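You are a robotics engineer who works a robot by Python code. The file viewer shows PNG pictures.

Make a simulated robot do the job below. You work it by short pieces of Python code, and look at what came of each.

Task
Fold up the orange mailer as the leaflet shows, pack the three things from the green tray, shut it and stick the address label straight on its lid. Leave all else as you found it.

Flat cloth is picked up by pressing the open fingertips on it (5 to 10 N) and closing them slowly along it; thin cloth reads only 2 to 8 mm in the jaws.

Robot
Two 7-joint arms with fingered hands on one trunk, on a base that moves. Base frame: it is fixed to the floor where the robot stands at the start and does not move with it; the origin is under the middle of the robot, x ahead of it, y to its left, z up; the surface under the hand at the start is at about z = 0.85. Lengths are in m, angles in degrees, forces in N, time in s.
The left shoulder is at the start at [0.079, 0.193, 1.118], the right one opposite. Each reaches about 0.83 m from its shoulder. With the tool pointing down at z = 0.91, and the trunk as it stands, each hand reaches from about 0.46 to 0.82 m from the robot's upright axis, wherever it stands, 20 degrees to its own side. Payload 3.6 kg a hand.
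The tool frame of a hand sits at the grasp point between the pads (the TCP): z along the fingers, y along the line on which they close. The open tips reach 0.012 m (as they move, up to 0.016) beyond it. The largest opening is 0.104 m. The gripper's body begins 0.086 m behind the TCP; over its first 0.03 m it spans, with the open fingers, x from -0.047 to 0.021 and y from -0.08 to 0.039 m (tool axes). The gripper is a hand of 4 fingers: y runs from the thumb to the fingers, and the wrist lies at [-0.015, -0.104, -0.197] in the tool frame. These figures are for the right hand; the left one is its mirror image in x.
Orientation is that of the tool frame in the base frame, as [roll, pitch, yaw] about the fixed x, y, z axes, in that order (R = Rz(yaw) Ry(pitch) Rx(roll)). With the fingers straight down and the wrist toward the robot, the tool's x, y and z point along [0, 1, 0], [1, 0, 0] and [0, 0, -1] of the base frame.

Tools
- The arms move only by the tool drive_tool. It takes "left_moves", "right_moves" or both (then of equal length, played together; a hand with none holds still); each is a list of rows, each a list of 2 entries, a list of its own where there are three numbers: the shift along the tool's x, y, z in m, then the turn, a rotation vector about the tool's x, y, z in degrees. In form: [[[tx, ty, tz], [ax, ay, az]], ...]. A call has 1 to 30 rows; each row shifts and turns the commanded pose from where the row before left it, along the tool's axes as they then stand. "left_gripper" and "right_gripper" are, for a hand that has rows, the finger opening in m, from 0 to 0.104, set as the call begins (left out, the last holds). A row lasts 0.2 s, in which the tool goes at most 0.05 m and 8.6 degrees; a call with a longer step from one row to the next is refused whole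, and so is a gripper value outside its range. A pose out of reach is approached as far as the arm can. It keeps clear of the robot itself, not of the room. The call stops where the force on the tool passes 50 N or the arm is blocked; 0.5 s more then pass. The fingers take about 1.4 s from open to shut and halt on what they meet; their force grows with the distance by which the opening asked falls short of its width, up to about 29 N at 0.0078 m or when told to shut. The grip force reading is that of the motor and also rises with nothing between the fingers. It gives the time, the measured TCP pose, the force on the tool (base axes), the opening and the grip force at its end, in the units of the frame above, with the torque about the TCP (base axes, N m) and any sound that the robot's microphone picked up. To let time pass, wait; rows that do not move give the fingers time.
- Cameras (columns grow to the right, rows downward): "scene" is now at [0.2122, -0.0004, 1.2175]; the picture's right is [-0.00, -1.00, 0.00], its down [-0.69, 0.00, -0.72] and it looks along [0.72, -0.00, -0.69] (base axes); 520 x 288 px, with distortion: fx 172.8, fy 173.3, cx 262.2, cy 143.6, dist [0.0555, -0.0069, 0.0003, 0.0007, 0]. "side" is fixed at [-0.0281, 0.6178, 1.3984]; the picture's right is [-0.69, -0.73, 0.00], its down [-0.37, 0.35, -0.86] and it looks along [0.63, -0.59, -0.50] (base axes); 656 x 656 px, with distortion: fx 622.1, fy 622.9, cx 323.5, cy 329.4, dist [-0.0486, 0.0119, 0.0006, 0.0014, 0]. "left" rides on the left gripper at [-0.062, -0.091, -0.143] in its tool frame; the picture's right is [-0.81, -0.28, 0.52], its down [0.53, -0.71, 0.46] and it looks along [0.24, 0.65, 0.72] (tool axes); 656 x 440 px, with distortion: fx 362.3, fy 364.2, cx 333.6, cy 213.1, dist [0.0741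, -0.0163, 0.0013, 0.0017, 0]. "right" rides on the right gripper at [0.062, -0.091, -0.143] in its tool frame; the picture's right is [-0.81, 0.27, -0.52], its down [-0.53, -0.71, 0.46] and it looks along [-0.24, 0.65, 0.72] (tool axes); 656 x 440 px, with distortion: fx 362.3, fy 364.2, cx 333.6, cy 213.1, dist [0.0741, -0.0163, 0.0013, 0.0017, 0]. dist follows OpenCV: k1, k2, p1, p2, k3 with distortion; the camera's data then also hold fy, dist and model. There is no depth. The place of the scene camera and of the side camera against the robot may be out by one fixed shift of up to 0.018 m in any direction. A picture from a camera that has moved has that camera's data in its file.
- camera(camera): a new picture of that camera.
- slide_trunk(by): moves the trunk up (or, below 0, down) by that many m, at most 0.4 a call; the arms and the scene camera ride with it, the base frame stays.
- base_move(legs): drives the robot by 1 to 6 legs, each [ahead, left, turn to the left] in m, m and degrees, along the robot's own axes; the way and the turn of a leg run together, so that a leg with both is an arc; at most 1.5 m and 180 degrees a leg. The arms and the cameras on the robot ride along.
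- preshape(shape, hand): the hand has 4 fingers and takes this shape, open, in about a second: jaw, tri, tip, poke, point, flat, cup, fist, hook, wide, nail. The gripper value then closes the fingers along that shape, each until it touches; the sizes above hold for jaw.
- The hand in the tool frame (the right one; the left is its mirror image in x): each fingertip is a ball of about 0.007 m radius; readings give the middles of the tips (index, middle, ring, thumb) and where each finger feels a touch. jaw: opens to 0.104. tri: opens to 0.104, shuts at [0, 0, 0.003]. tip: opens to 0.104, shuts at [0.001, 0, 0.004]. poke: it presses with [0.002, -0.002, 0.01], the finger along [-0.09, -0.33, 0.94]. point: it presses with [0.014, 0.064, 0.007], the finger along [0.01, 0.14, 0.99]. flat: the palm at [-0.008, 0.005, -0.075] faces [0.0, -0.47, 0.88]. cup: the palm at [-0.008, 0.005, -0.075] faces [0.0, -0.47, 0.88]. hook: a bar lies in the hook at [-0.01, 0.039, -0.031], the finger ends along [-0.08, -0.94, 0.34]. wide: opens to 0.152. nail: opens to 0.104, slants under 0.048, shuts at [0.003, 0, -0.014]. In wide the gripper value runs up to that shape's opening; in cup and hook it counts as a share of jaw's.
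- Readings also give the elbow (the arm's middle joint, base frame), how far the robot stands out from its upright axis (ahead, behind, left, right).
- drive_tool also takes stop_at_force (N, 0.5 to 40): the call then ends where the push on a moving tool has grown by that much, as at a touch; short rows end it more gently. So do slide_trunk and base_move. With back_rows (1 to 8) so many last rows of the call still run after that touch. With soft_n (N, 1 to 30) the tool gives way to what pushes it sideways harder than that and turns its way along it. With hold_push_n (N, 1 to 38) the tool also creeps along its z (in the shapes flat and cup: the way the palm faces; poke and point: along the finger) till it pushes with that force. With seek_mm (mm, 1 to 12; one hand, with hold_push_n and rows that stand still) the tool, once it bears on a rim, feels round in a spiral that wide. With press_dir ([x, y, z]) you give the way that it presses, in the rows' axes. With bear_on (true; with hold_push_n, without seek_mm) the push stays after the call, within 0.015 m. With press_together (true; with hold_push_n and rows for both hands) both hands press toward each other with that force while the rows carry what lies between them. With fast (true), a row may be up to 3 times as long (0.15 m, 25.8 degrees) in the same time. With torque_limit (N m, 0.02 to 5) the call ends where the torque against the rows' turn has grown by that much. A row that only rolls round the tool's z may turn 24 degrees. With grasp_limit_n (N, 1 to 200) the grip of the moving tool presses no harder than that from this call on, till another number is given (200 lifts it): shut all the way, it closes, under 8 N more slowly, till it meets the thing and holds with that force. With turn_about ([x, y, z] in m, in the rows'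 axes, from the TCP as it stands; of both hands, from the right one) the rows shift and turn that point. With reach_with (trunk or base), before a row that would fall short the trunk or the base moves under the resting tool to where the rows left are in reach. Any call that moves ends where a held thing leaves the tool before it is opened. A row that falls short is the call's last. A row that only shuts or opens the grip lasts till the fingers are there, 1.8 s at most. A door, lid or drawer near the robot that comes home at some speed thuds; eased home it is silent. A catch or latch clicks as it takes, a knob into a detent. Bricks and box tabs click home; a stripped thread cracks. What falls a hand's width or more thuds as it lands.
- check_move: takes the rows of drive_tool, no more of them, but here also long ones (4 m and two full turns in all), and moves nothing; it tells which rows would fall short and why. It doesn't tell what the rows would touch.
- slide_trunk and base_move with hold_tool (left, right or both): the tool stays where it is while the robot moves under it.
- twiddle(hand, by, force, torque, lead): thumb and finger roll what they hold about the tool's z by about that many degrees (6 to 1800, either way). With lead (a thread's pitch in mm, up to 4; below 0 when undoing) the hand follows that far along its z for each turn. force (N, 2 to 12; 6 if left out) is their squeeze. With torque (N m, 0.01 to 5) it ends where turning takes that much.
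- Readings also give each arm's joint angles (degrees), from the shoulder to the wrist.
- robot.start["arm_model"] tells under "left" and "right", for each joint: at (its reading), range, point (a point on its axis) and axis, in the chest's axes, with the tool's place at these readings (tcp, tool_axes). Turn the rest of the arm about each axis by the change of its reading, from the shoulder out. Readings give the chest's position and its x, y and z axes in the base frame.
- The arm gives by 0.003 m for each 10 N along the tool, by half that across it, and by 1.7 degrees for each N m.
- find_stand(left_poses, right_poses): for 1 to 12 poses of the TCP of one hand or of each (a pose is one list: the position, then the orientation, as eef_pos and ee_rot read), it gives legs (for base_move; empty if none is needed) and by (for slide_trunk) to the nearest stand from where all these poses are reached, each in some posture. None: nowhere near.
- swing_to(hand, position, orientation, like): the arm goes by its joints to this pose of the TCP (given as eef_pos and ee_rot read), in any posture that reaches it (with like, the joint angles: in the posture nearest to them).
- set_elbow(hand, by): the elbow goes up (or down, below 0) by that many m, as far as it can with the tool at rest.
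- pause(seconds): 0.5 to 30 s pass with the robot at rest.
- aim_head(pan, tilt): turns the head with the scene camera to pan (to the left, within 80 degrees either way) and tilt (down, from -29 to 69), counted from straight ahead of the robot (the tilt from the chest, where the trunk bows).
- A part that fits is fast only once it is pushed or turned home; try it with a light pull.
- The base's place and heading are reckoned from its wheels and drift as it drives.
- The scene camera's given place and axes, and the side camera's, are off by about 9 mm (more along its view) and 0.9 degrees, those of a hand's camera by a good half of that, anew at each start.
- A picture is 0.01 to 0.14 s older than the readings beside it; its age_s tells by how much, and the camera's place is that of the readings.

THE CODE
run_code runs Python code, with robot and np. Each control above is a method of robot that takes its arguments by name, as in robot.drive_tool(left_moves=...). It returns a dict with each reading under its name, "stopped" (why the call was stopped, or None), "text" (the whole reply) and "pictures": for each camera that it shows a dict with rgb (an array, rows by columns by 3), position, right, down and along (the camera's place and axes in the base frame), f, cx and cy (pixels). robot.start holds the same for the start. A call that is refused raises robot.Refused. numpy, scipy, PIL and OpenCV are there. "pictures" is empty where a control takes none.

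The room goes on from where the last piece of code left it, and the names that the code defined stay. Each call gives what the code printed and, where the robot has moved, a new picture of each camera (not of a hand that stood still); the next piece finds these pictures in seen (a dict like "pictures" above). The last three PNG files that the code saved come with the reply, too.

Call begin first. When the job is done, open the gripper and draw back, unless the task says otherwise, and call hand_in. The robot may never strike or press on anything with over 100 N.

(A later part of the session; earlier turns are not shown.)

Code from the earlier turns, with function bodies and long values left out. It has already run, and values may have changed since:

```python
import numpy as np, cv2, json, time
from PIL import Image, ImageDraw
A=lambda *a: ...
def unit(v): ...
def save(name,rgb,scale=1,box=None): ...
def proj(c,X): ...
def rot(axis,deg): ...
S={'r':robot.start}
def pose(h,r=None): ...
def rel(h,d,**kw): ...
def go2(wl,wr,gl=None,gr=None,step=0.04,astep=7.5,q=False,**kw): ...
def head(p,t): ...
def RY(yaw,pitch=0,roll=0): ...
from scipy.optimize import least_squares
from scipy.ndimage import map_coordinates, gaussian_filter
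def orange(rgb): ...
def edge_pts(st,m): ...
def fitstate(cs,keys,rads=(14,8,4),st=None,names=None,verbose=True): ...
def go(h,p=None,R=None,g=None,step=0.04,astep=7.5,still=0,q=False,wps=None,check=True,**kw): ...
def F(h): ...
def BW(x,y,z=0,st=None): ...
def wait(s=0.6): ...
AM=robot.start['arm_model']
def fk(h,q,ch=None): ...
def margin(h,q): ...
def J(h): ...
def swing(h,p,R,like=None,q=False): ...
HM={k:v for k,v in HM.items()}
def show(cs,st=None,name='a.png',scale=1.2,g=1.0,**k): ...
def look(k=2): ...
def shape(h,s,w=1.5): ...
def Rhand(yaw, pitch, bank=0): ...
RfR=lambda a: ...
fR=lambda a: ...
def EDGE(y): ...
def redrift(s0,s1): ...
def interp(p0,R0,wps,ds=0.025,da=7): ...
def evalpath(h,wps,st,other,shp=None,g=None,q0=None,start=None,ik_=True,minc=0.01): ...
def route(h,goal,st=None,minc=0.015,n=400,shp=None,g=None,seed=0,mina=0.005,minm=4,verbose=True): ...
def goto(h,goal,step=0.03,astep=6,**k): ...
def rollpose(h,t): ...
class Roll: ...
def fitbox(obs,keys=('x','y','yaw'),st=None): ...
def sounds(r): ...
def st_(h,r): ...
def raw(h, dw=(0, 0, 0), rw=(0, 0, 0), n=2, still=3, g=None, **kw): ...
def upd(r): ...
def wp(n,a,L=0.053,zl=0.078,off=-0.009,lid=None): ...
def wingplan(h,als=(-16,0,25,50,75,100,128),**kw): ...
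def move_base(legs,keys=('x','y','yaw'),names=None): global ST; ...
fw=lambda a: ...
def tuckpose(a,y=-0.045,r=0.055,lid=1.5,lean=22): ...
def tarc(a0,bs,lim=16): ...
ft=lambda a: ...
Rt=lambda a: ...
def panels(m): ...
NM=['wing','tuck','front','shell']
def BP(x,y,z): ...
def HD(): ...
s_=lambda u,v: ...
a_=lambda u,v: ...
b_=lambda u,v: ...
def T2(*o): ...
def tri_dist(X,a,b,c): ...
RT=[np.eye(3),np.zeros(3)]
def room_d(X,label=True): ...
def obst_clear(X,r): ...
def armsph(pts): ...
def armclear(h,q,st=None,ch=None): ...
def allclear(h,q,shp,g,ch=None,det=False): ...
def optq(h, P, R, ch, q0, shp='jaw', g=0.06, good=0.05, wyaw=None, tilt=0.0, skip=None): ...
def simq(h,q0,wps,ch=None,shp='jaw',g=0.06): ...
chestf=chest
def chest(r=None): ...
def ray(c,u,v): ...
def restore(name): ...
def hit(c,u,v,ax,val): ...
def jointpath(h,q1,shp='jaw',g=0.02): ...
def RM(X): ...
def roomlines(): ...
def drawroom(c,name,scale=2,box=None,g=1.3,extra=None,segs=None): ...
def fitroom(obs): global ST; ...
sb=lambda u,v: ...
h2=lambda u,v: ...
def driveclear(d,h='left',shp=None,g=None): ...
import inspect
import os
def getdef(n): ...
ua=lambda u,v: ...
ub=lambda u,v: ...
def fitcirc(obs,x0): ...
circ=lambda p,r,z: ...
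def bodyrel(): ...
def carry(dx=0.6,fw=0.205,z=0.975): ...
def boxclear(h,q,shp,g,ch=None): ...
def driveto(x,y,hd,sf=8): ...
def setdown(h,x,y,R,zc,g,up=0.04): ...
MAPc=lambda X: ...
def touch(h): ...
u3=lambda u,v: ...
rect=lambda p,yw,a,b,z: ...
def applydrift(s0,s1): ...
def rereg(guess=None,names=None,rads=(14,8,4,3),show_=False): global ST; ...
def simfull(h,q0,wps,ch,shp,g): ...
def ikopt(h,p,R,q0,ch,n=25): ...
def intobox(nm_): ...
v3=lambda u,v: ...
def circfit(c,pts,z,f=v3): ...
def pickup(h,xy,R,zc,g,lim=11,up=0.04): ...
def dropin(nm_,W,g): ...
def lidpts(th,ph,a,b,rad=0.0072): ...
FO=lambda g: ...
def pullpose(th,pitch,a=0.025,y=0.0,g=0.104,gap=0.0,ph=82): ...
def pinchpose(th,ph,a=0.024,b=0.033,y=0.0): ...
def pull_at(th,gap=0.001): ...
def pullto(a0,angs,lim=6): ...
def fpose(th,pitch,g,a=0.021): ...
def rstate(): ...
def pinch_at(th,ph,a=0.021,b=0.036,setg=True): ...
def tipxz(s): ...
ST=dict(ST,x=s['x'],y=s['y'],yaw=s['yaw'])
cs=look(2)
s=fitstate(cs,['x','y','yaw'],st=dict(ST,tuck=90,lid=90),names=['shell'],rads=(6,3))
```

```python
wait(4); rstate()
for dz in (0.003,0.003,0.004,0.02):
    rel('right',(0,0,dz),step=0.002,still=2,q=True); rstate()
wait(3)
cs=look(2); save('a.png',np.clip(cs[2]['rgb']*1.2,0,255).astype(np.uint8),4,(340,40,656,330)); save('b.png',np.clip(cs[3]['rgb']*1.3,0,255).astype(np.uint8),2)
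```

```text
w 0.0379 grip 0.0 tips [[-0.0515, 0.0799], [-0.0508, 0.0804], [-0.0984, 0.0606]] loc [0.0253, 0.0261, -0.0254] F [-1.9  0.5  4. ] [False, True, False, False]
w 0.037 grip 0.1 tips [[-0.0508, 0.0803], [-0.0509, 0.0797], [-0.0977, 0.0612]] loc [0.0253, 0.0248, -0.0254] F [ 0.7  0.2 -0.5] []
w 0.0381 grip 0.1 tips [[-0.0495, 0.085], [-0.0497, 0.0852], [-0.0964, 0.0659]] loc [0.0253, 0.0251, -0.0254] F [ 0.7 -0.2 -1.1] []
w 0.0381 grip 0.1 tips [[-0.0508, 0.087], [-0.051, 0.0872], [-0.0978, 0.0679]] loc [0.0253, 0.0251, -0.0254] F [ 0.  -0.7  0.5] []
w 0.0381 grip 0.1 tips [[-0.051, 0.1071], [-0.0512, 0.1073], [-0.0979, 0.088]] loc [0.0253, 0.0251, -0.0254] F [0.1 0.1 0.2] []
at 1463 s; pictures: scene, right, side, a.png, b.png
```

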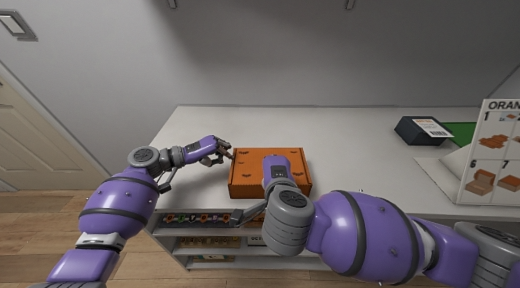

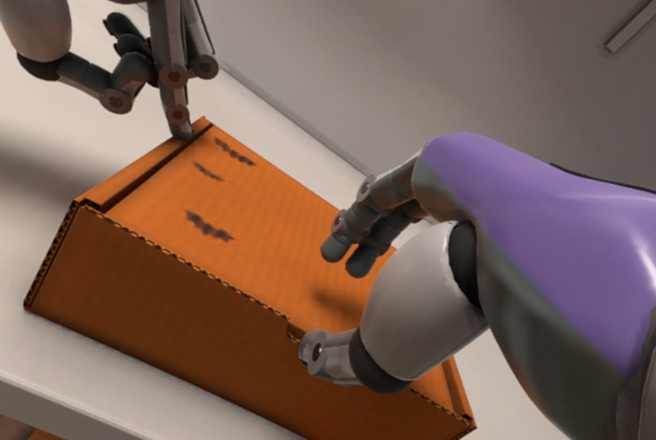

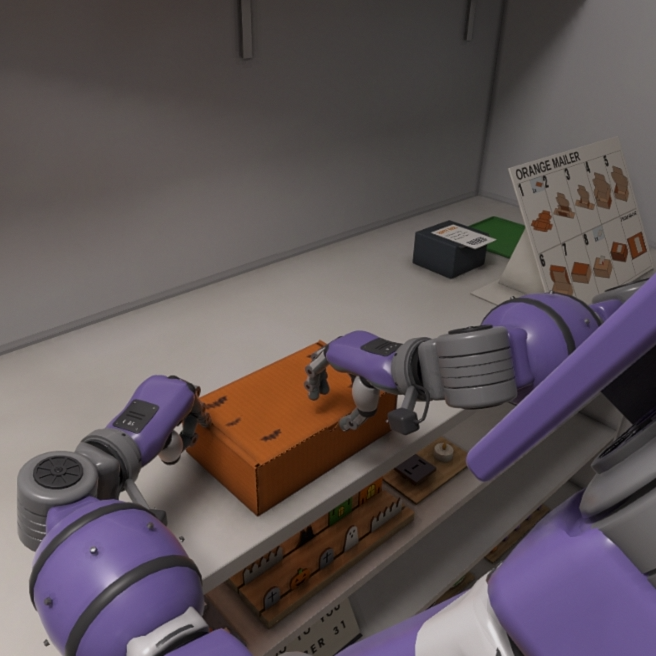

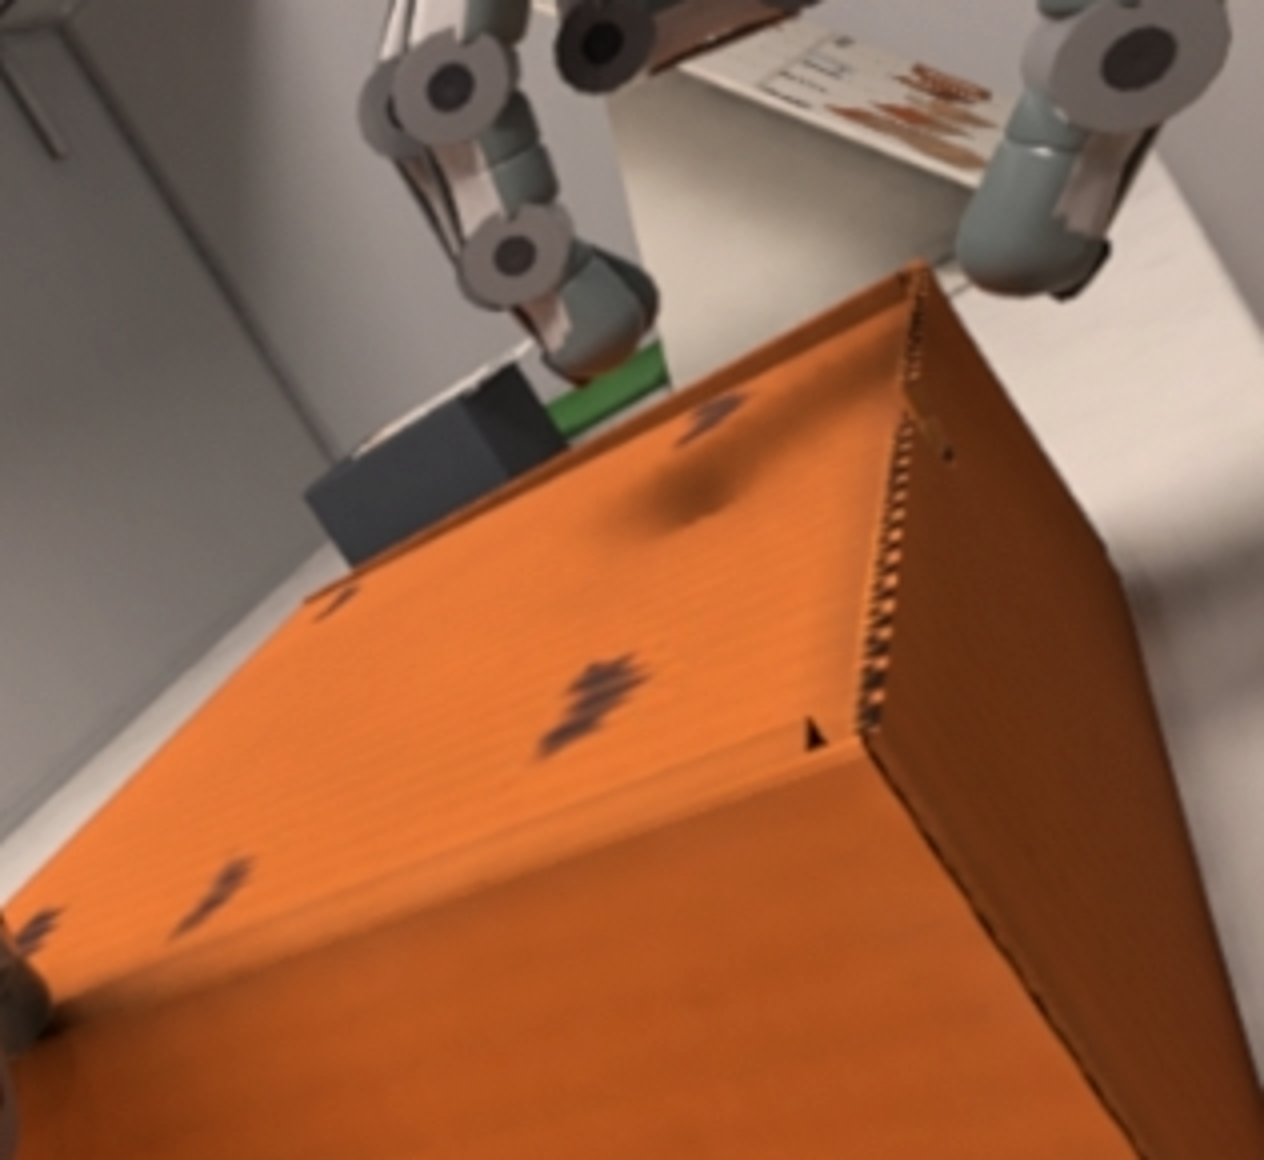

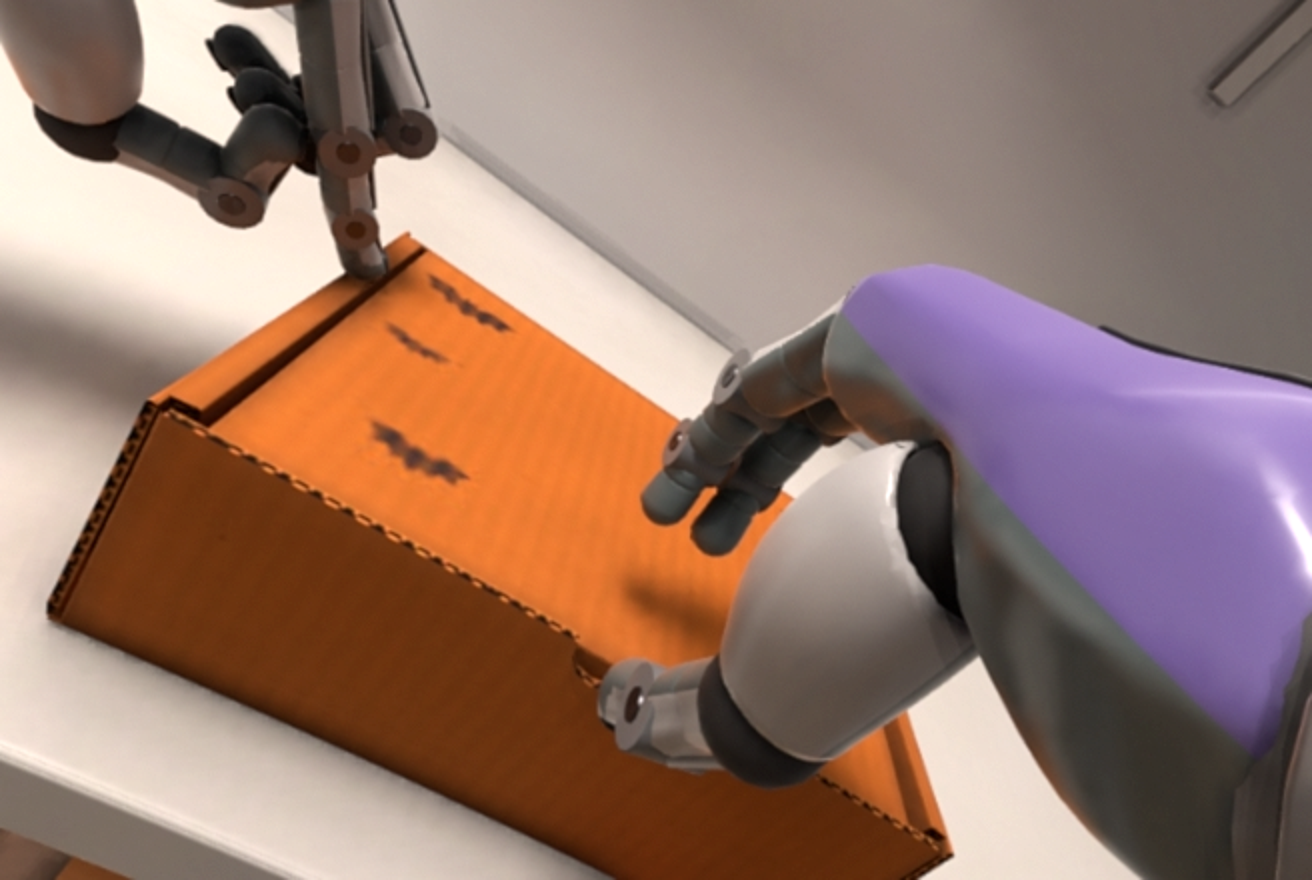

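```python
rel('left',(0,0.004,0.015),step=0.004,q=True); rel('left',(-0.03,0.07,0.05),step=0.02,q=True)
go('right',wps=[(pose('right')[0]+A(-0.02,-0.01,0.04),pose('right')[1]),(BW(-0.07,-0.22,0.16),Rhand(35,20))],step=0.025,q=True)
cs=look(3); ST=dict(ST,lid=91.5,tuck=89,wingL=90,wingR=90)
show(cs,ST,'b.png',scale=1.0,only=['shellF','shellL','shellR','lid'])
import pickle
LF=pickle.load(open('leaf.pkl','rb')); print(type(LF), len(LF) if hasattr(LF,'__len__') else '', list(LF.keys()) if isinstance(LF,dict) else [type(x) for x in LF])
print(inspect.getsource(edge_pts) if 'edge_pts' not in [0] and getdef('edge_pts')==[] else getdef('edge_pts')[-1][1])
```

```text
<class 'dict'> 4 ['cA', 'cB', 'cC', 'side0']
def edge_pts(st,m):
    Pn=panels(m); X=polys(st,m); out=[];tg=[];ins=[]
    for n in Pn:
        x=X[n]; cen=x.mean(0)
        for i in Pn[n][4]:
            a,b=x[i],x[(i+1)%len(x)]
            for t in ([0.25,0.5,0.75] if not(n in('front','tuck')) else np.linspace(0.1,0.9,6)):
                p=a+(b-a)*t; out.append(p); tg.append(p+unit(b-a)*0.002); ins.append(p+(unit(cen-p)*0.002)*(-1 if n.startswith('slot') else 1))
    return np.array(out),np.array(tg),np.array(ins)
at 1469 s; pictures: scene, right, left, side, b.png
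```

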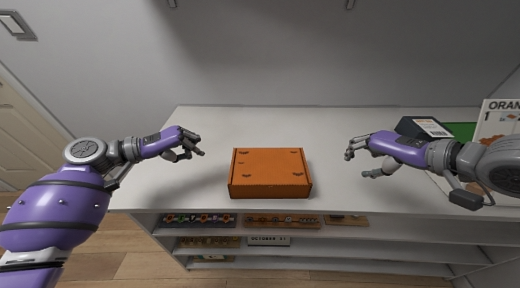

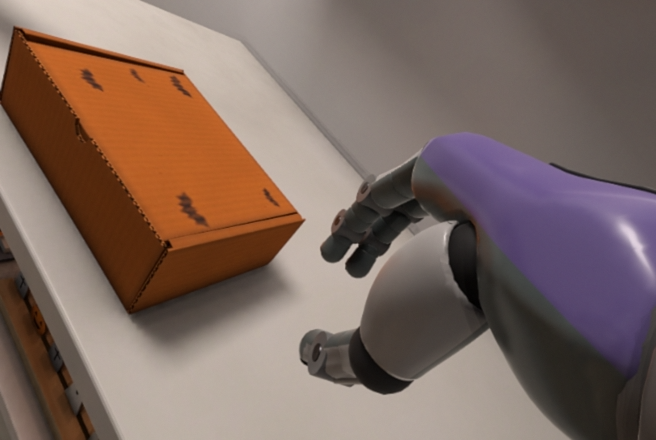

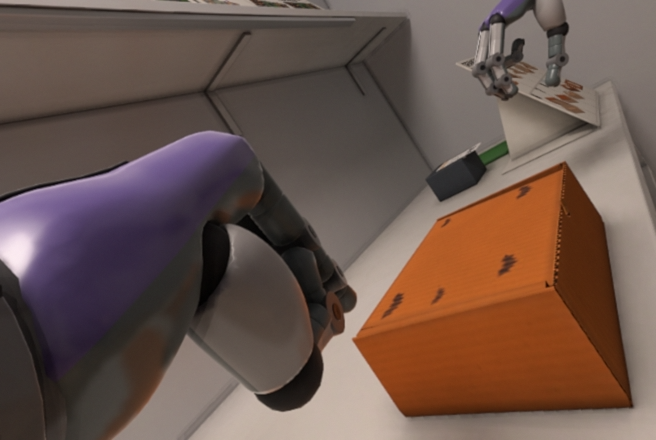

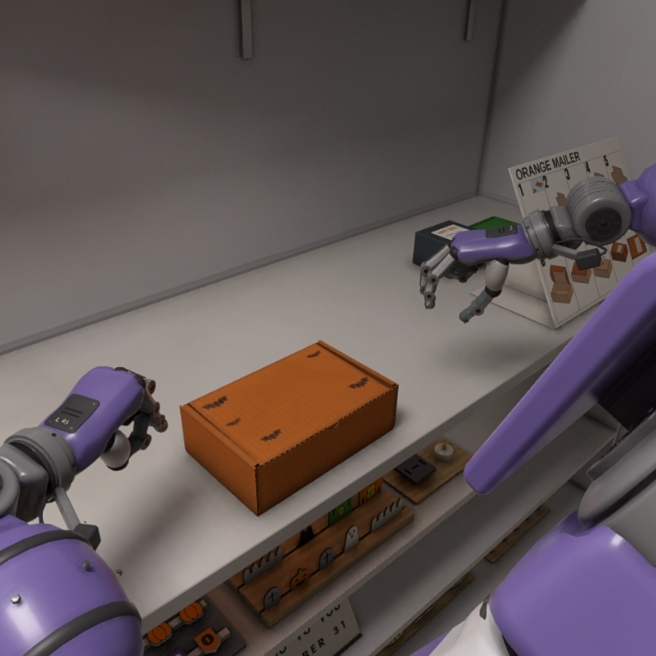

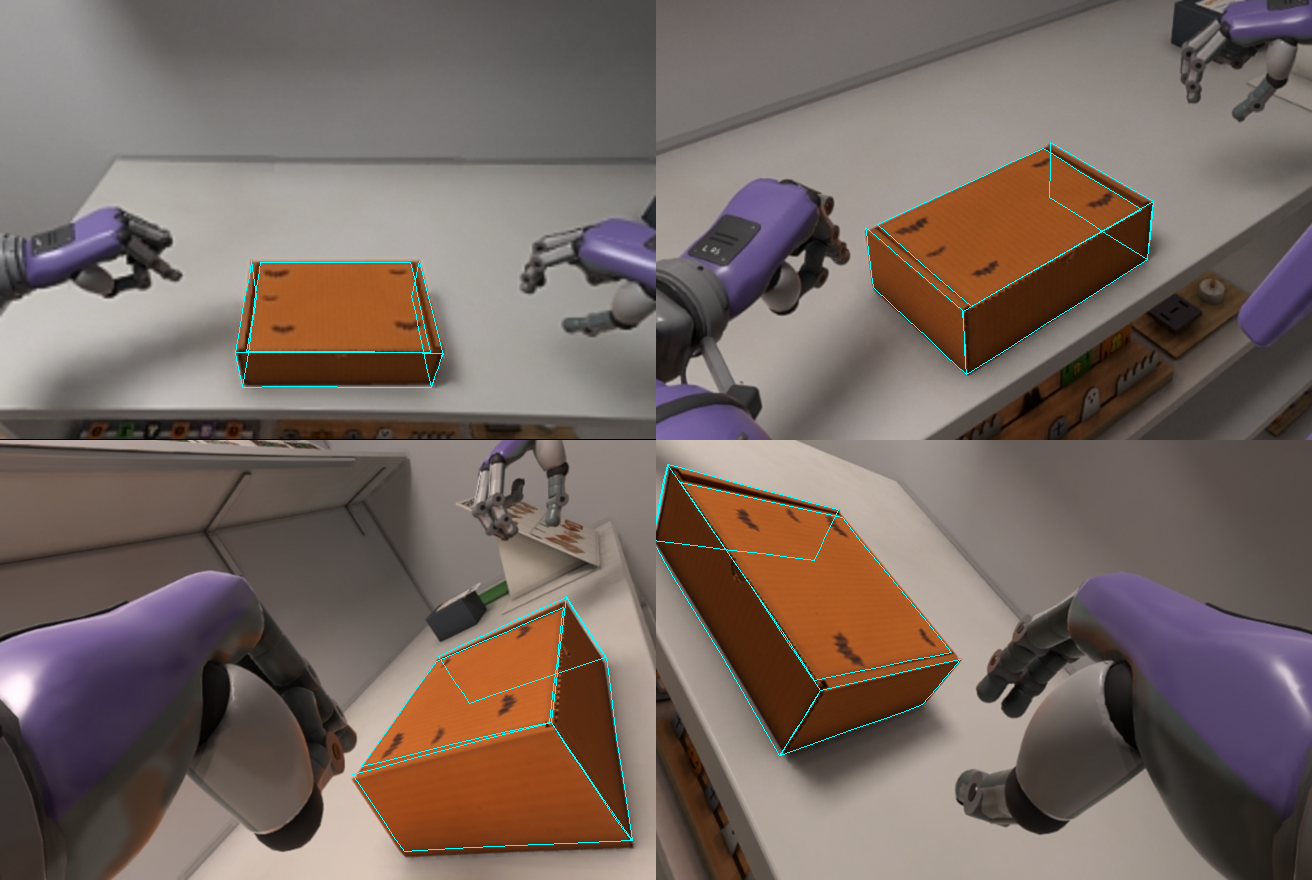

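```python
for k,v in LF.items(): print(k,v['rgb'].shape)
ims=[np.array(Image.fromarray(np.clip(LF[k]['rgb']*1.2,0,255).astype(np.uint8))) for k in ('cA','cB','cC')]
Image.fromarray(np.vstack([np.hstack(ims[:2]),np.hstack([ims[2],ims[2]*0])])).save('a.png')
print(len(os.listdir('pics')), sorted(os.listdir('pics'))[:8])
```

```text
cA (440, 656, 3)
cB (440, 656, 3)
cC (440, 656, 3)
side0 (656, 656, 3)
3224 ['000_left.json', '000_left.png', '000_right.json', '000_right.png', '000_scene.json', '000_scene.png', '000_side.json', '000_side.png']
at 1469 s; pictures: a.png
```

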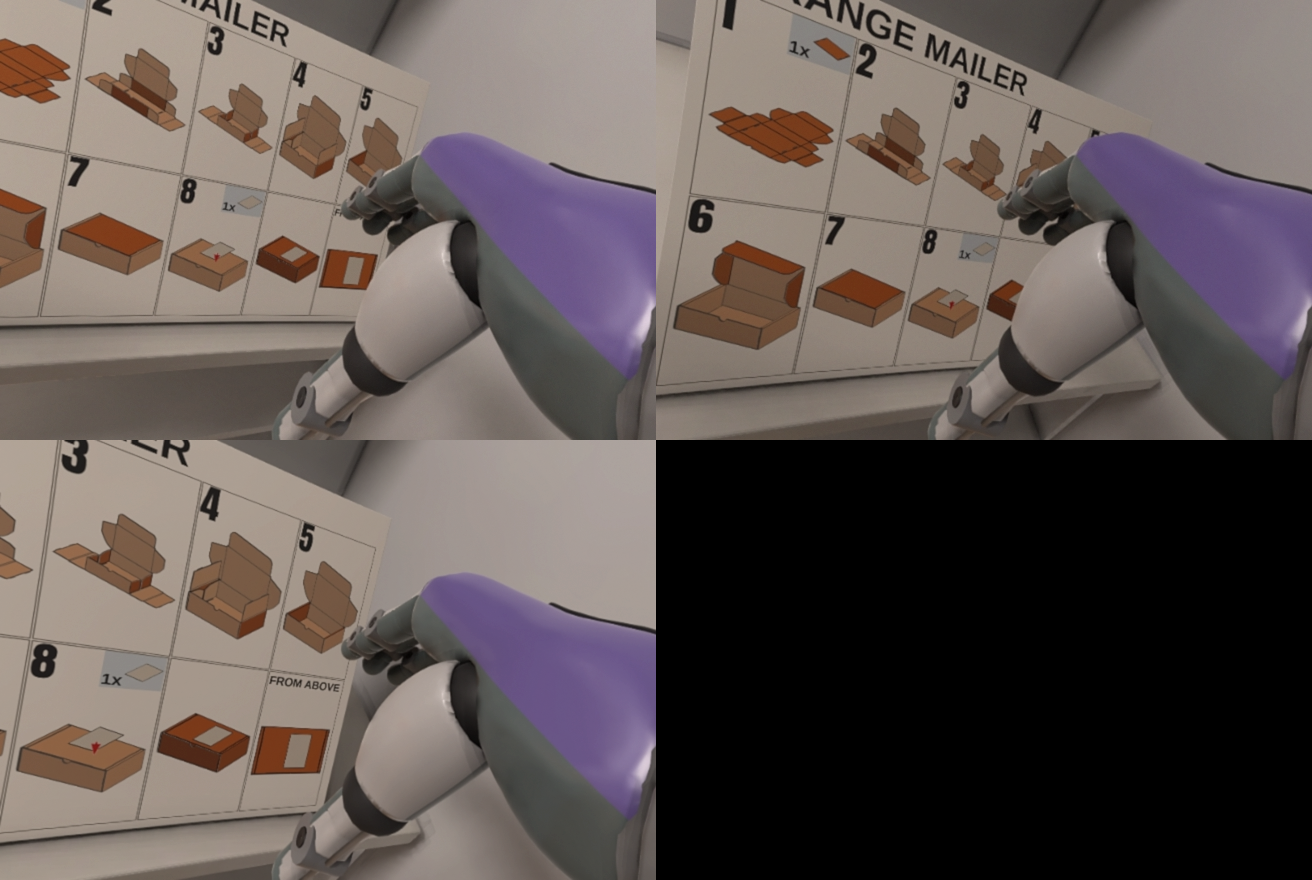

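```python
import cv2
cC_=LF['cC']; 
a=cv2.resize(np.clip(cC_['rgb']*1.4,0,255).astype(np.uint8)[200:380,140:360],None,fx=6,fy=6,interpolation=cv2.INTER_CUBIC); Image.fromarray(a).save('a.png')
```

```text
at 1469 s; pictures: a.png
```

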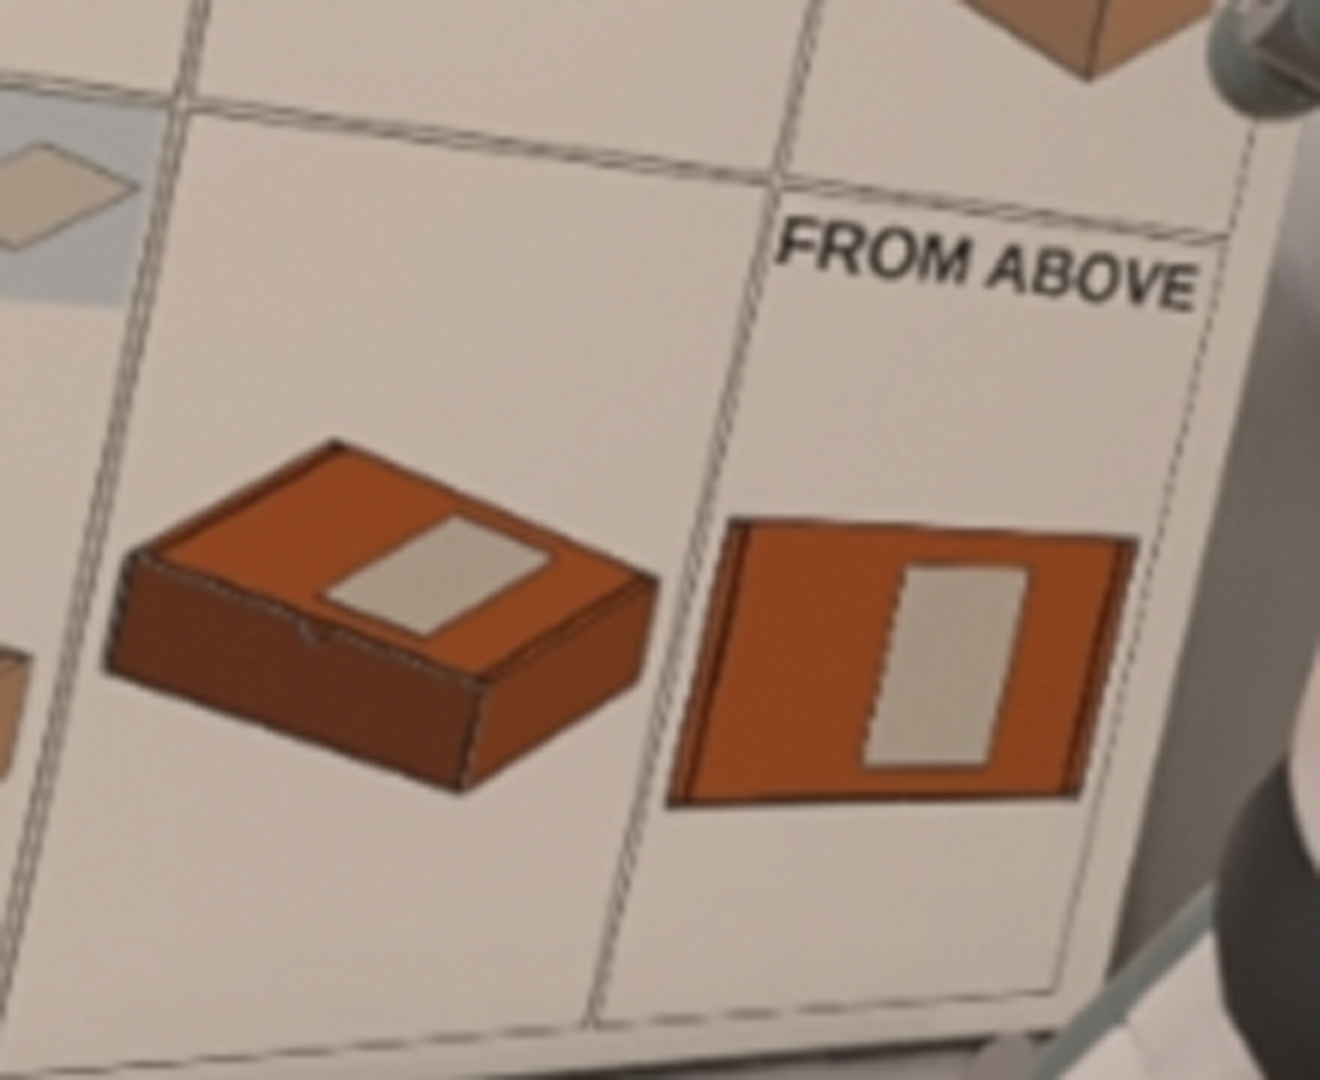

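```python
Hm=cv2.getPerspectiveTransform(np.float32([(730,518),(1138,539),(1078,798),(668,807)]),np.float32([(0.0792,0.1227),(0.0792,-0.1227),(-0.0792,-0.1227),(-0.0792,0.1227)]))
print(cv2.perspectiveTransform(np.float32([[(906,565),(1030,568),(988,767),(863,768)]]),Hm)[0].round(4))
def Rup(yaw,pitch=0,bank=0):
    # palm up: fingers along yaw, thumb on top; pitch>0 tips the fingers down
    z=A(1,0,0); y=A(0,0,-1); return rot([0,0,1],yaw)@rot([0,1,0],pitch)@rot([1,0,0],bank)@np.c_[np.cross(y,z),y,z]
ryaw=lambda:np.degrees(np.arctan2(RT[0][1,0],RT[0][0,0]))
PL=RM(A(0.612,-0.441,0.9245)); print(PL,ryaw())
rng=np.random.default_rng(0)
def solve_all(h,p,R,ch,n=14):
    out=[]; rg=A(AM[h]['range'])
    for i in range(n):
        q0=rg[:,0]+(rg[:,1]-rg[:,0])*rng.uniform(0.2,0.8,7); q,e=ikopt(h,p,R,q0,ch,n=6)
        if e<1e-3: out.append(q)
    return out
for bx,by,hd,cz in ((0.0,-0.2,-4,1.2),(0.0,-0.2,-4,1.127),(-0.03,-0.15,-35,1.2)):
    ch0=chestf(bx,by,hd,cz)
    for yw in (-50,):
        sol=solve_all('left',PL,Rup(yw+ryaw()),ch0); sol.sort(key=lambda q:-margin('left',q))
        for q in sol[:4]: print(bx,by,hd,cz,yw,q.round(),round(margin('left',q)),allclear('left',q,'tip',0.03,ch0,det=True),fk('left',q,ch0)[2][3].round(2))
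```

```text
[[ 0.0578  0.0185]
 [ 0.0591 -0.0573]
 [-0.0593 -0.0593]
 [-0.0589  0.0172]]
[ 0.5989 -0.4697  0.9245] -2.261289083135738
0.0 -0.2 -4 1.2 -50 [  95.    1.  -90.   70.   39.  -36. -140.] 24 {'leaf': (10, 'wrist'), 'gus': (28, 'ring'), 'disp': (10, 'itip'), 'label': (7, 'mid')} [ 0.36 -0.06  1.08]
0.0 -0.2 -4 1.2 -50 [  95.    1.  -91.   70.   39.  -35. -139.] 24 {'leaf': (10, 'wrist'), 'gus': (28, 'ring'), 'disp': (10, 'itip'), 'label': (7, 'mid')} [ 0.36 -0.06  1.08]
0.0 -0.2 -4 1.2 -50 [  95.    1.  -91.   70.   39.  -35. -139.] 24 {'leaf': (10, 'wrist'), 'gus': (28, 'ring'), 'disp': (10, 'itip'), 'label': (7, 'mid')} [ 0.37 -0.06  1.08]
0.0 -0.2 -4 1.2 -50 [ 101.    0. -100.   70.   40.  -31. -130.] 23 {'leaf': (10, 'wrist'), 'gus': (28, 'ring'), 'disp': (10, 'itip'), 'label': (7, 'mid')} [ 0.37 -0.06  1.11]
0.0 -0.2 -4 1.127 -50 [ 110.    4.  -91.   80.   44.  -43. -136.] 27 {'leaf': (10, 'wrist'), 'gus': (28, 'ring'), 'disp': (10, 'itip'), 'label': (7, 'mid')} [ 0.39 -0.04  1.05]
0.0 -0.2 -4 1.127 -50 [ 108.    3.  -88.   80. -136.   44.   43.] 26 {'leaf': (10, 'wrist'), 'gus': (28, 'ring'), 'disp': (10, 'itip'), 'label': (7, 'mid')} [ 0.39 -0.04  1.04]
0.0 -0.2 -4 1.127 -50 [ 106.    3.  -86.   80.   43.  -45. -139.] 26 {'leaf': (10, 'wrist'), 'gus': (28, 'ring'), 'disp': (10, 'itip'), 'label': (7, 'mid')} [ 0.39 -0.04  1.04]
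0.0 -0.2 -4 1.127 -50 [ 104.    3.  -84.   80.   42.  -46. -141.] 26 {'leaf': (10, 'wrist'), 'gus': (28, 'ring'), 'disp': (10, 'itip'), 'label': (7, 'mid')} [ 0.39 -0.05  1.03]
-0.03 -0.15 -35 1.2 -50 [  96.   36.  -90.   87.   28.  -41. -118.] 54 {'leaf': (10, 'wrist'), 'gus': (28, 'ring'), 'disp': (10, 'itip'), 'label': (7, 'mid')} [ 0.43 -0.04  1.1 ]
-0.03 -0.15 -35 1.2 -50 [  96.   36.  -90.   87.   28.  -41. -118.] 54 {'leaf': (10, 'wrist'), 'gus': (28, 'ring'), 'disp': (10, 'itip'), 'label': (7, 'mid')} [ 0.43 -0.04  1.1 ]
-0.03 -0.15 -35 1.2 -50 [  87.   35.  -76.   87.   28.  -44. -128.] 44 {'leaf': (10, 'wrist'), 'gus': (28, 'ring'), 'disp': (10, 'itip'), 'label': (7, 'mid')} [ 0.42 -0.04  1.06]
-0.03 -0.15 -35 1.2 -50 [  79.   32.  -64.   87.   27.  -48. -138.] 34 {'leaf': (10, 'wrist'), 'gus': (28, 'ring'), 'disp': (10, 'itip'), 'label': (7, 'mid')} [ 0.4  -0.04  1.03]
at 1469 s; pictures: none, as the robot has not moved
```

```python
QU=A(96,36,-90,87,28,-41,-118)
for bx,by,hd,cz in ((-0.03,-0.15,-35,1.2),(-0.02,-0.15,-45,1.2),(0.0,-0.12,-45,1.25),(0.0,-0.2,-25,1.2)):
    ch0=chestf(bx,by,hd,cz)
    for yw in (-55,-60,-65):
        R=Rup(yw+ryaw()); q,e=ikopt('left',PL,R,QU,ch0,n=6)
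        o,_=simq('left',q,[(PL-R[:,2]*0.1+A(0,0.02,0.0),R),(PL-R[:,2]*0.2+A(0,0.03,0.05),R)],ch=ch0,shp='tip',g=0.03)
        print(bx,by,hd,cz,yw,round(e,4),q.round(),round(margin('left',q)),allclear('left',q,'tip',0.03,ch0,det=True),o)
```

```text
-0.03 -0.15 -35 1.2 -55 0.0 [ 100.   37.  -96.   86.   32.  -33. -121.] 51 {'leaf': (23, 'wrist'), 'gus': (32, 'ring'), 'disp': (10, 'itip'), 'label': (6, 'mid')} [(31, 59, 12), (8, 168, 81)]
-0.03 -0.15 -35 1.2 -60 0.0 [ 103.   38.  -99.   85.   39.  -27. -128.] 44 {'leaf': (35, 'wrist'), 'gus': (36, 'ring'), 'disp': (10, 'itip'), 'label': (5, 'mid')} [(34, 71, 12), (12, 179, 94)]
-0.03 -0.15 -35 1.2 -65 0.0001 [ 109.   38. -109.   83.   47.  -18. -133.] 38 {'leaf': (47, 'wrist'), 'gus': (40, 'ring'), 'disp': (11, 'itip'), 'label': (5, 'mid')} [(37, 82, 12), (18, 190, 107)]
-0.02 -0.15 -45 1.2 -55 0.0 [  94.   53.  -89.   98.   26.  -38. -116.] 46 {'leaf': (23, 'wrist'), 'gus': (32, 'ring'), 'disp': (10, 'itip'), 'label': (6, 'mid')} [(23, 59, 12), (-99, 168, 81)]
-0.02 -0.15 -45 1.2 -60 0.0 [  99.   54.  -96.   96.   30.  -31. -120.] 48 {'leaf': (35, 'wrist'), 'gus': (36, 'ring'), 'disp': (10, 'itip'), 'label': (5, 'mid')} [(25, 71, 12), (5, 179, 94)]
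-0.02 -0.15 -45 1.2 -65 0.0001 [ 102.   55. -100.   94.   37.  -24. -128.] 44 {'leaf': (47, 'wrist'), 'gus': (40, 'ring'), 'disp': (11, 'itip'), 'label': (5, 'mid')} [(29, 82, 12), (11, 190, 107)]
0.0 -0.12 -45 1.25 -55 0.0 [  81.   41.  -88.   84.   21.  -35. -115.] 57 {'leaf': (23, 'wrist'), 'gus': (32, 'ring'), 'disp': (10, 'itip'), 'label': (6, 'mid')} [(34, 59, 12), (9, 168, 81)]
0.0 -0.12 -45 1.25 -60 0.0 [  85.   43.  -94.   83.   25.  -27. -117.] 53 {'leaf': (35, 'wrist'), 'gus': (36, 'ring'), 'disp': (10, 'itip'), 'label': (5, 'mid')} [(36, 71, 12), (13, 179, 94)]
0.0 -0.12 -45 1.25 -65 0.0 [  87.   44.  -97.   81.   31.  -21. -124.] 48 {'leaf': (47, 'wrist'), 'gus': (40, 'ring'), 'disp': (11, 'itip'), 'label': (5, 'mid')} [(39, 82, 12), (17, 190, 107)]
0.0 -0.2 -25 1.2 -55 0.0 [ 100.   32.  -97.   92.   30.  -35. -121.] 50 {'leaf': (23, 'wrist'), 'gus': (32, 'ring'), 'disp': (10, 'itip'), 'label': (6, 'mid')} [(27, 59, 12), (5, 168, 81)]
0.0 -0.2 -25 1.2 -60 0.0 [ 102.   33. -100.   90.   37.  -28. -128.] 44 {'leaf': (35, 'wrist'), 'gus': (36, 'ring'), 'disp': (10, 'itip'), 'label': (5, 'mid')} [(30, 71, 12), (10, 179, 94)]
0.0 -0.2 -25 1.2 -65 0.0001 [ 108.   33. -109.   88.   43.  -19. -132.] 38 {'leaf': (47, 'wrist'), 'gus': (40, 'ring'), 'disp': (11, 'itip'), 'label': (5, 'mid')} [(34, 82, 12), (16, 190, 107)]
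at 1469 s; pictures: none, as the robot has not moved
```

```python
BA,BB,BZ0,BZ1=0.0795,0.1227,-0.0015,0.0762
def cub(st):
    Rz=rot([0,0,1],st['yaw']); return {(i,j,k):A(st['x'],st['y'],st['z'])+Rz@A(i*BA,j*BB,BZ1 if k>0 else BZ0) for i in(-1,1) for j in(-1,1) for k in(-1,1)}
def sil(st,c,n=9):
    V=cub(st); Rz=rot([0,0,1],st['yaw']); cen=np.mean(list(V.values()),0); half=A(BA,BB,(BZ1-BZ0)/2); cp=Rz.T@(A(c['position'])-cen); out=[]
    for ax in range(3):
        o=[a for a in range(3) if a!=ax]
        for s0 in(-1,1):
            for s1 in(-1,1):
                if (s0*cp[o[0]]>half[o[0]])!=(s1*cp[o[1]]>half[o[1]]):
                    k0=[0,0,0]; k0[o[0]]=s0; k0[o[1]]=s1; k1=list(k0); k0[ax]=-1; k1[ax]=1
                    for t in np.linspace(0.1,0.9,n if ax<2 else 4): out.append((tuple(k0),tuple(k1),t))
    return out
def fitclosed(cs,st=None,rads=(14,8,4,3),keys=('x','y','yaw'),verbose=True):
    st=dict(st or ST)
    for rad in rads:
        obs=[]; V=cub(st); cen=np.mean(list(V.values()),0)
        for c in cs:
            O=gaussian_filter(orange(c['rgb']),0.6); Hh,Ww=O.shape; rr=rad if c['name']!='scene' else max(2,rad/2); s=np.arange(-rr,rr+.01,0.25); uc=proj(c,cen[None])[0]
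            for k0,k1,t in sil(st,c):
                X=V[k0]*(1-t)+V[k1]*t; uv=proj(c,np.array([X,X+0.01*(V[k1]-V[k0])])); u=uv[0]
                if not np.isfinite(uv).all() or not np.isfinite(uc).all() or u[0]<rr+2 or u[1]<rr+2 or u[0]>Ww-rr-2 or u[1]>Hh-rr-2: continue
                if c['name'] in HM and HM[c['name']][int(u[1]),int(u[0])]: continue
                tg_=unit(uv[1]-u); nn=A(-tg_[1],tg_[0]); nn*=np.sign((uc-u)@nn)
                pr=map_coordinates(O,[u[1]+s*nn[1],u[0]+s*nn[0]],order=3,prefilter=False); gr=np.gradient(pr)*4; j=np.argmax(gr)
                if gr[j]<8 or j<2 or j>len(s)-3: continue
                obs.append((c,k0,k1,t,u+s[j]*nn,nn))
        x0=np.array([st[k] for k in keys]); sc=np.array([0.02 if k in 'xyz' else 20 for k in keys])
        def f(x):
            V=cub(dict(st,**dict(zip(keys,x)))); return np.r_[[(proj(c,(V[a]*(1-t)+V[b]*t)[None])[0]-u)@nn for c,a,b,t,u,nn in obs],(x-x0)/sc]
        so=least_squares(f,x0,loss='cauchy',f_scale=max(0.7,rad/5),x_scale=sc); st.update(zip(keys,map(float,so.x)))
    if verbose: print('closed',[c['name'] for c in cs],{k:round(st[k],4 if k in 'xyz' else 2) for k in keys},'med',round(np.median(abs(so.fun)),2),'n',len(obs))
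    return st
for sel in ([0],[1],[2],[3],[0,2,3]): s=fitclosed([cs[i] for i in sel],rads=(6,3))
ST=fitclosed(cs,rads=(6,3)); print(pose('left')[0],pose('right')[0])
def rereg(guess=None,use=(0,2,3),rads=(14,8,4,3)):
    global ST
    cs=look(2); s0=fitclosed([cs[1]],rads=(6,3)); s1=fitclosed([cs[i] for i in use],st=guess or ST,rads=rads); applydrift(s0,s1); ST=s1; return look(1)
SHOW=dict(only=['shellF','shellL','shellR','lid'])
```

```text
closed ['scene'] {'x': 0.4965, 'y': 0.163, 'yaw': -3.09} med 0.21 n 35
closed ['side'] {'x': 0.4927, 'y': 0.1629, 'yaw': -3.06} med 0.27 n 31
closed ['left'] {'x': 0.4932, 'y': 0.1658, 'yaw': -3.1} med 0.25 n 29
closed ['right'] {'x': 0.4857, 'y': 0.1652, 'yaw': -3.57} med 0.44 n 31
closed ['scene', 'left', 'right'] {'x': 0.4932, 'y': 0.1654, 'yaw': -3.08} med 0.66 n 90
closed ['scene', 'side', 'left', 'right'] {'x': 0.4931, 'y': 0.1653, 'yaw': -3.1} med 0.82 n 118
[0.4885 0.3606 0.9924] [ 0.4029 -0.0515  1.0098]
at 1469 s; pictures: none, as the robot has not moved
```

```python
b,Rb=bodyrel(); hd=S['r']['robot x, y, heading'][2]
wl=[(b+Rb@A(0.5,0.2,1.08),RY(hd-25,35))]; wr=[(b+Rb@A(0.44,-0.24,1.08),RY(hd+25,25))]
print(simfull('left',J('left'),wl,None,'poke',0)[0],simfull('right',J('right'),wr,None,'tri',0.035)[0])
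go2(wl,wr,step=0.025,q=True)
driveto(-0.24,0.1,-4)
shape('left','tip',0.5); go('left',g=0.03,still=3,q=True); print(S['r']['left_fingertips'])
b,Rb=bodyrel(); hd=S['r']['robot x, y, heading'][2]
pU=b+Rb@A(0.56,0.17,1.0); RU=Rup(hd-20); qU,e=ikopt('left',pU,RU,A(80,45,-85,100,25,-40,-115),chest(),n=4); print(J('left'),qU.round(),e)
o=jointpath('left',qU,'tip',0.03); print(o[:,:3].min(0).round(3),o[:,3:].min(0).round(2),o[:,3:].max(0).round(2))
```

```text
[(14, 338, 98, 'shellL/itip')] [(7, 299, 121, 'shellR/itip')]
base [-0.2468, 0.0959, -4.0] None None {}
[[-0.0006, 0.0214, 0.0044], [0.0096, -0.0044, -0.0467], [0.0245, -0.0069, -0.0546], [0.0003, -0.023, 0.0019]]
[ 28.8  35.8   5.1 130.2  48.7 -60.3   0.6] [  81.   61.  -84.  121.   21.  -46. -116.] 7.071946037169862e-06
[0.481 0.095 0.288] [0.27 0.19 1.  ] [0.33 0.26 1.08]
at 1479 s; pictures: scene, right, left, side
```

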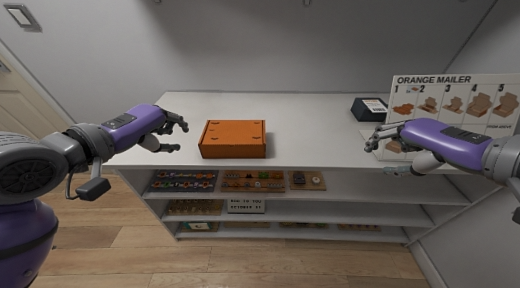

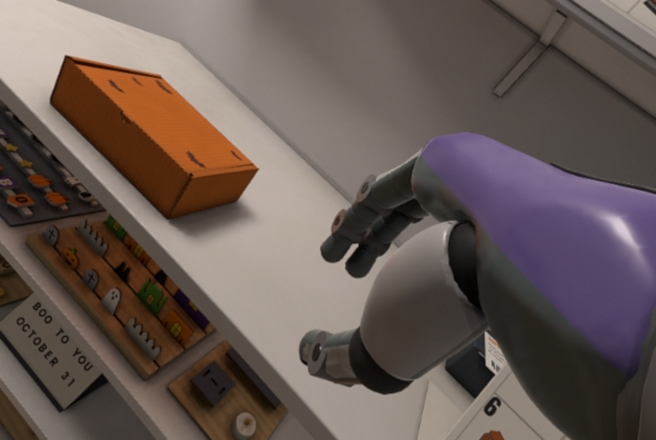

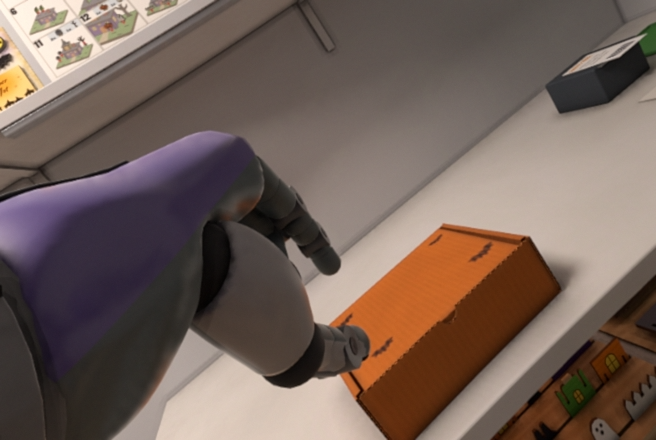

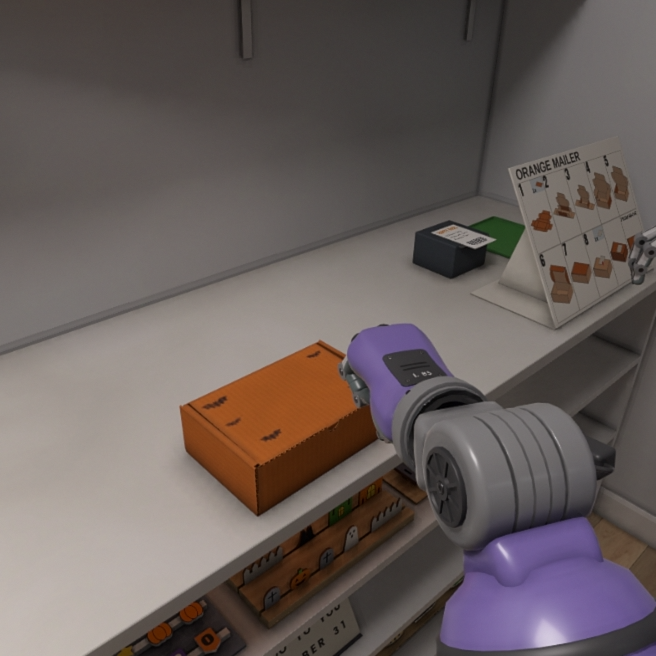

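```python
pU=b+Rb@A(0.54,0.24,1.02); RU=Rup(hd-18); qU,e=ikopt('left',pU,RU,qU,chest(),n=3); print(qU.round(),e)
swing('left',pU,RU,qU)
def basepath(p0,p1,n=8):
    pc,Rc=chest(); b,Rb=bodyrel(); out=[]
    for t in np.linspace(0,1,n):
        x,y,h_=A(p0)*(1-t)+A(p1)*t; Rz=rot([0,0,1],h_)@Rb.T; ch=(A(x,y,0)+Rz@(pc-b),Rz@Rc)
        out.append(tuple(min(round(1000*allclear(h,J(h),None,None,ch).min()),boxclear(h,J(h),None,None,ch)) for h in('left','right')))
    return out
print(basepath(S['r']['robot x, y, heading'],(-0.2,-0.12,-38)),basepath((-0.2,-0.12,-38),(-0.03,-0.16,-38)))
```

```text
[  83.   74.  -84.  125.   27.  -39. -120.] 2.784271032148814e-06
  left [0.3089, 0.2968, 1.0201] [-89.9, 0.0, -112.3] F [1.0, 0.4, 1.2] w 0.0278 g 0.0 
   J [  79.8   74.2  -81.6  124.2   26.8  -38.6 -120.8] elbow [-0.0588, 0.5737, 1.1955]
[(123, 319), (102, 296), (87, 290), (77, 303), (90, 321), (125, 309), (178, 294), (137, 275)] [(137, 275), (123, 270), (112, 265), (104, 260), (99, 256), (94, 251), (94, 246), (98, 240)]
at 1482 s; pictures: scene, left, side
```

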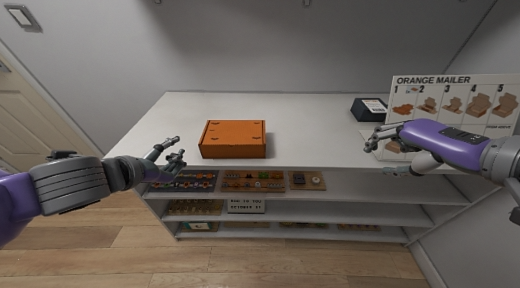

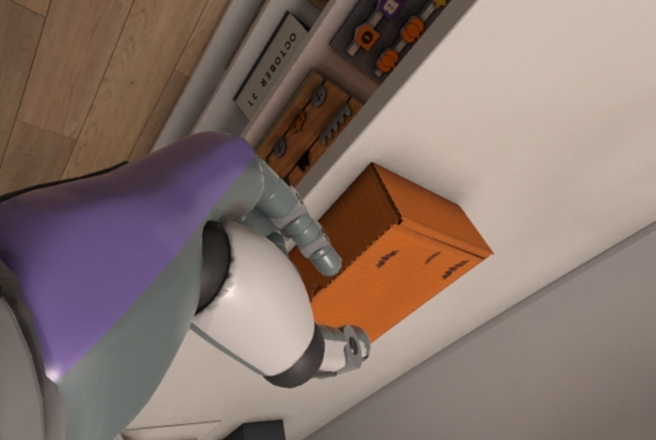

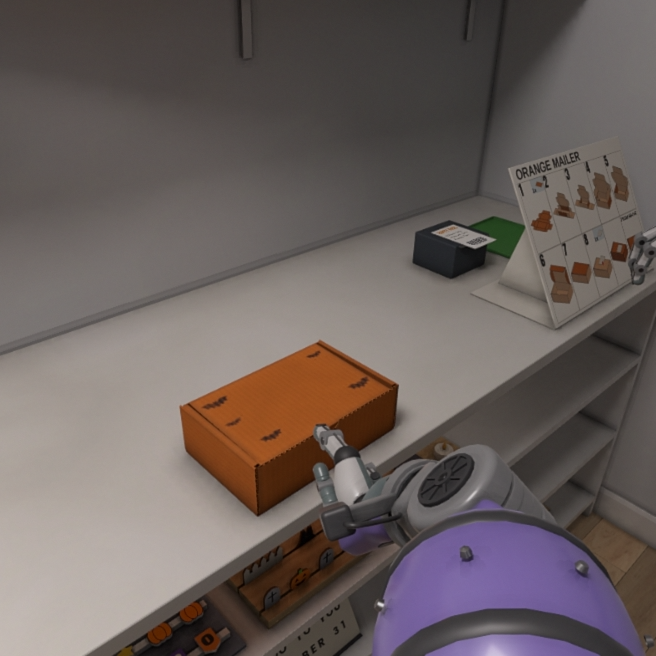

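```python
b0=S['r']['robot x, y, heading']; print(basepath(b0,(b0[0],b0[1],-38)),basepath((b0[0],b0[1],-38),(-0.12,-0.12,-38)))
r=upd(robot.base_move(legs=[[0,0,-34]],stop_at_force=8)); print(r['robot x, y, heading'],r['stopped'])
driveto(-0.12,-0.12,S['r']['robot x, y, heading'][2]); head(10,38)
cs=look(2); drawroom(cs[0],'a.png',scale=2.5,extra=np.array(list(cub(ST).values()))); drawroom(cs[2],'b.png',scale=2)
```

```text
[(123, 319), (109, 316), (98, 321), (92, 335), (88, 357), (88, 383), (99, 412), (124, 444)] [(124, 444), (121, 426), (124, 408), (136, 391), (154, 368), (177, 338), (152, 308), (121, 278)]
[-0.2427, 0.0975, -37.3] None
base [-0.1197, -0.1138, -37.5] None None {}
at 1494 s; pictures: scene, right, left, side, a.png, b.png
```

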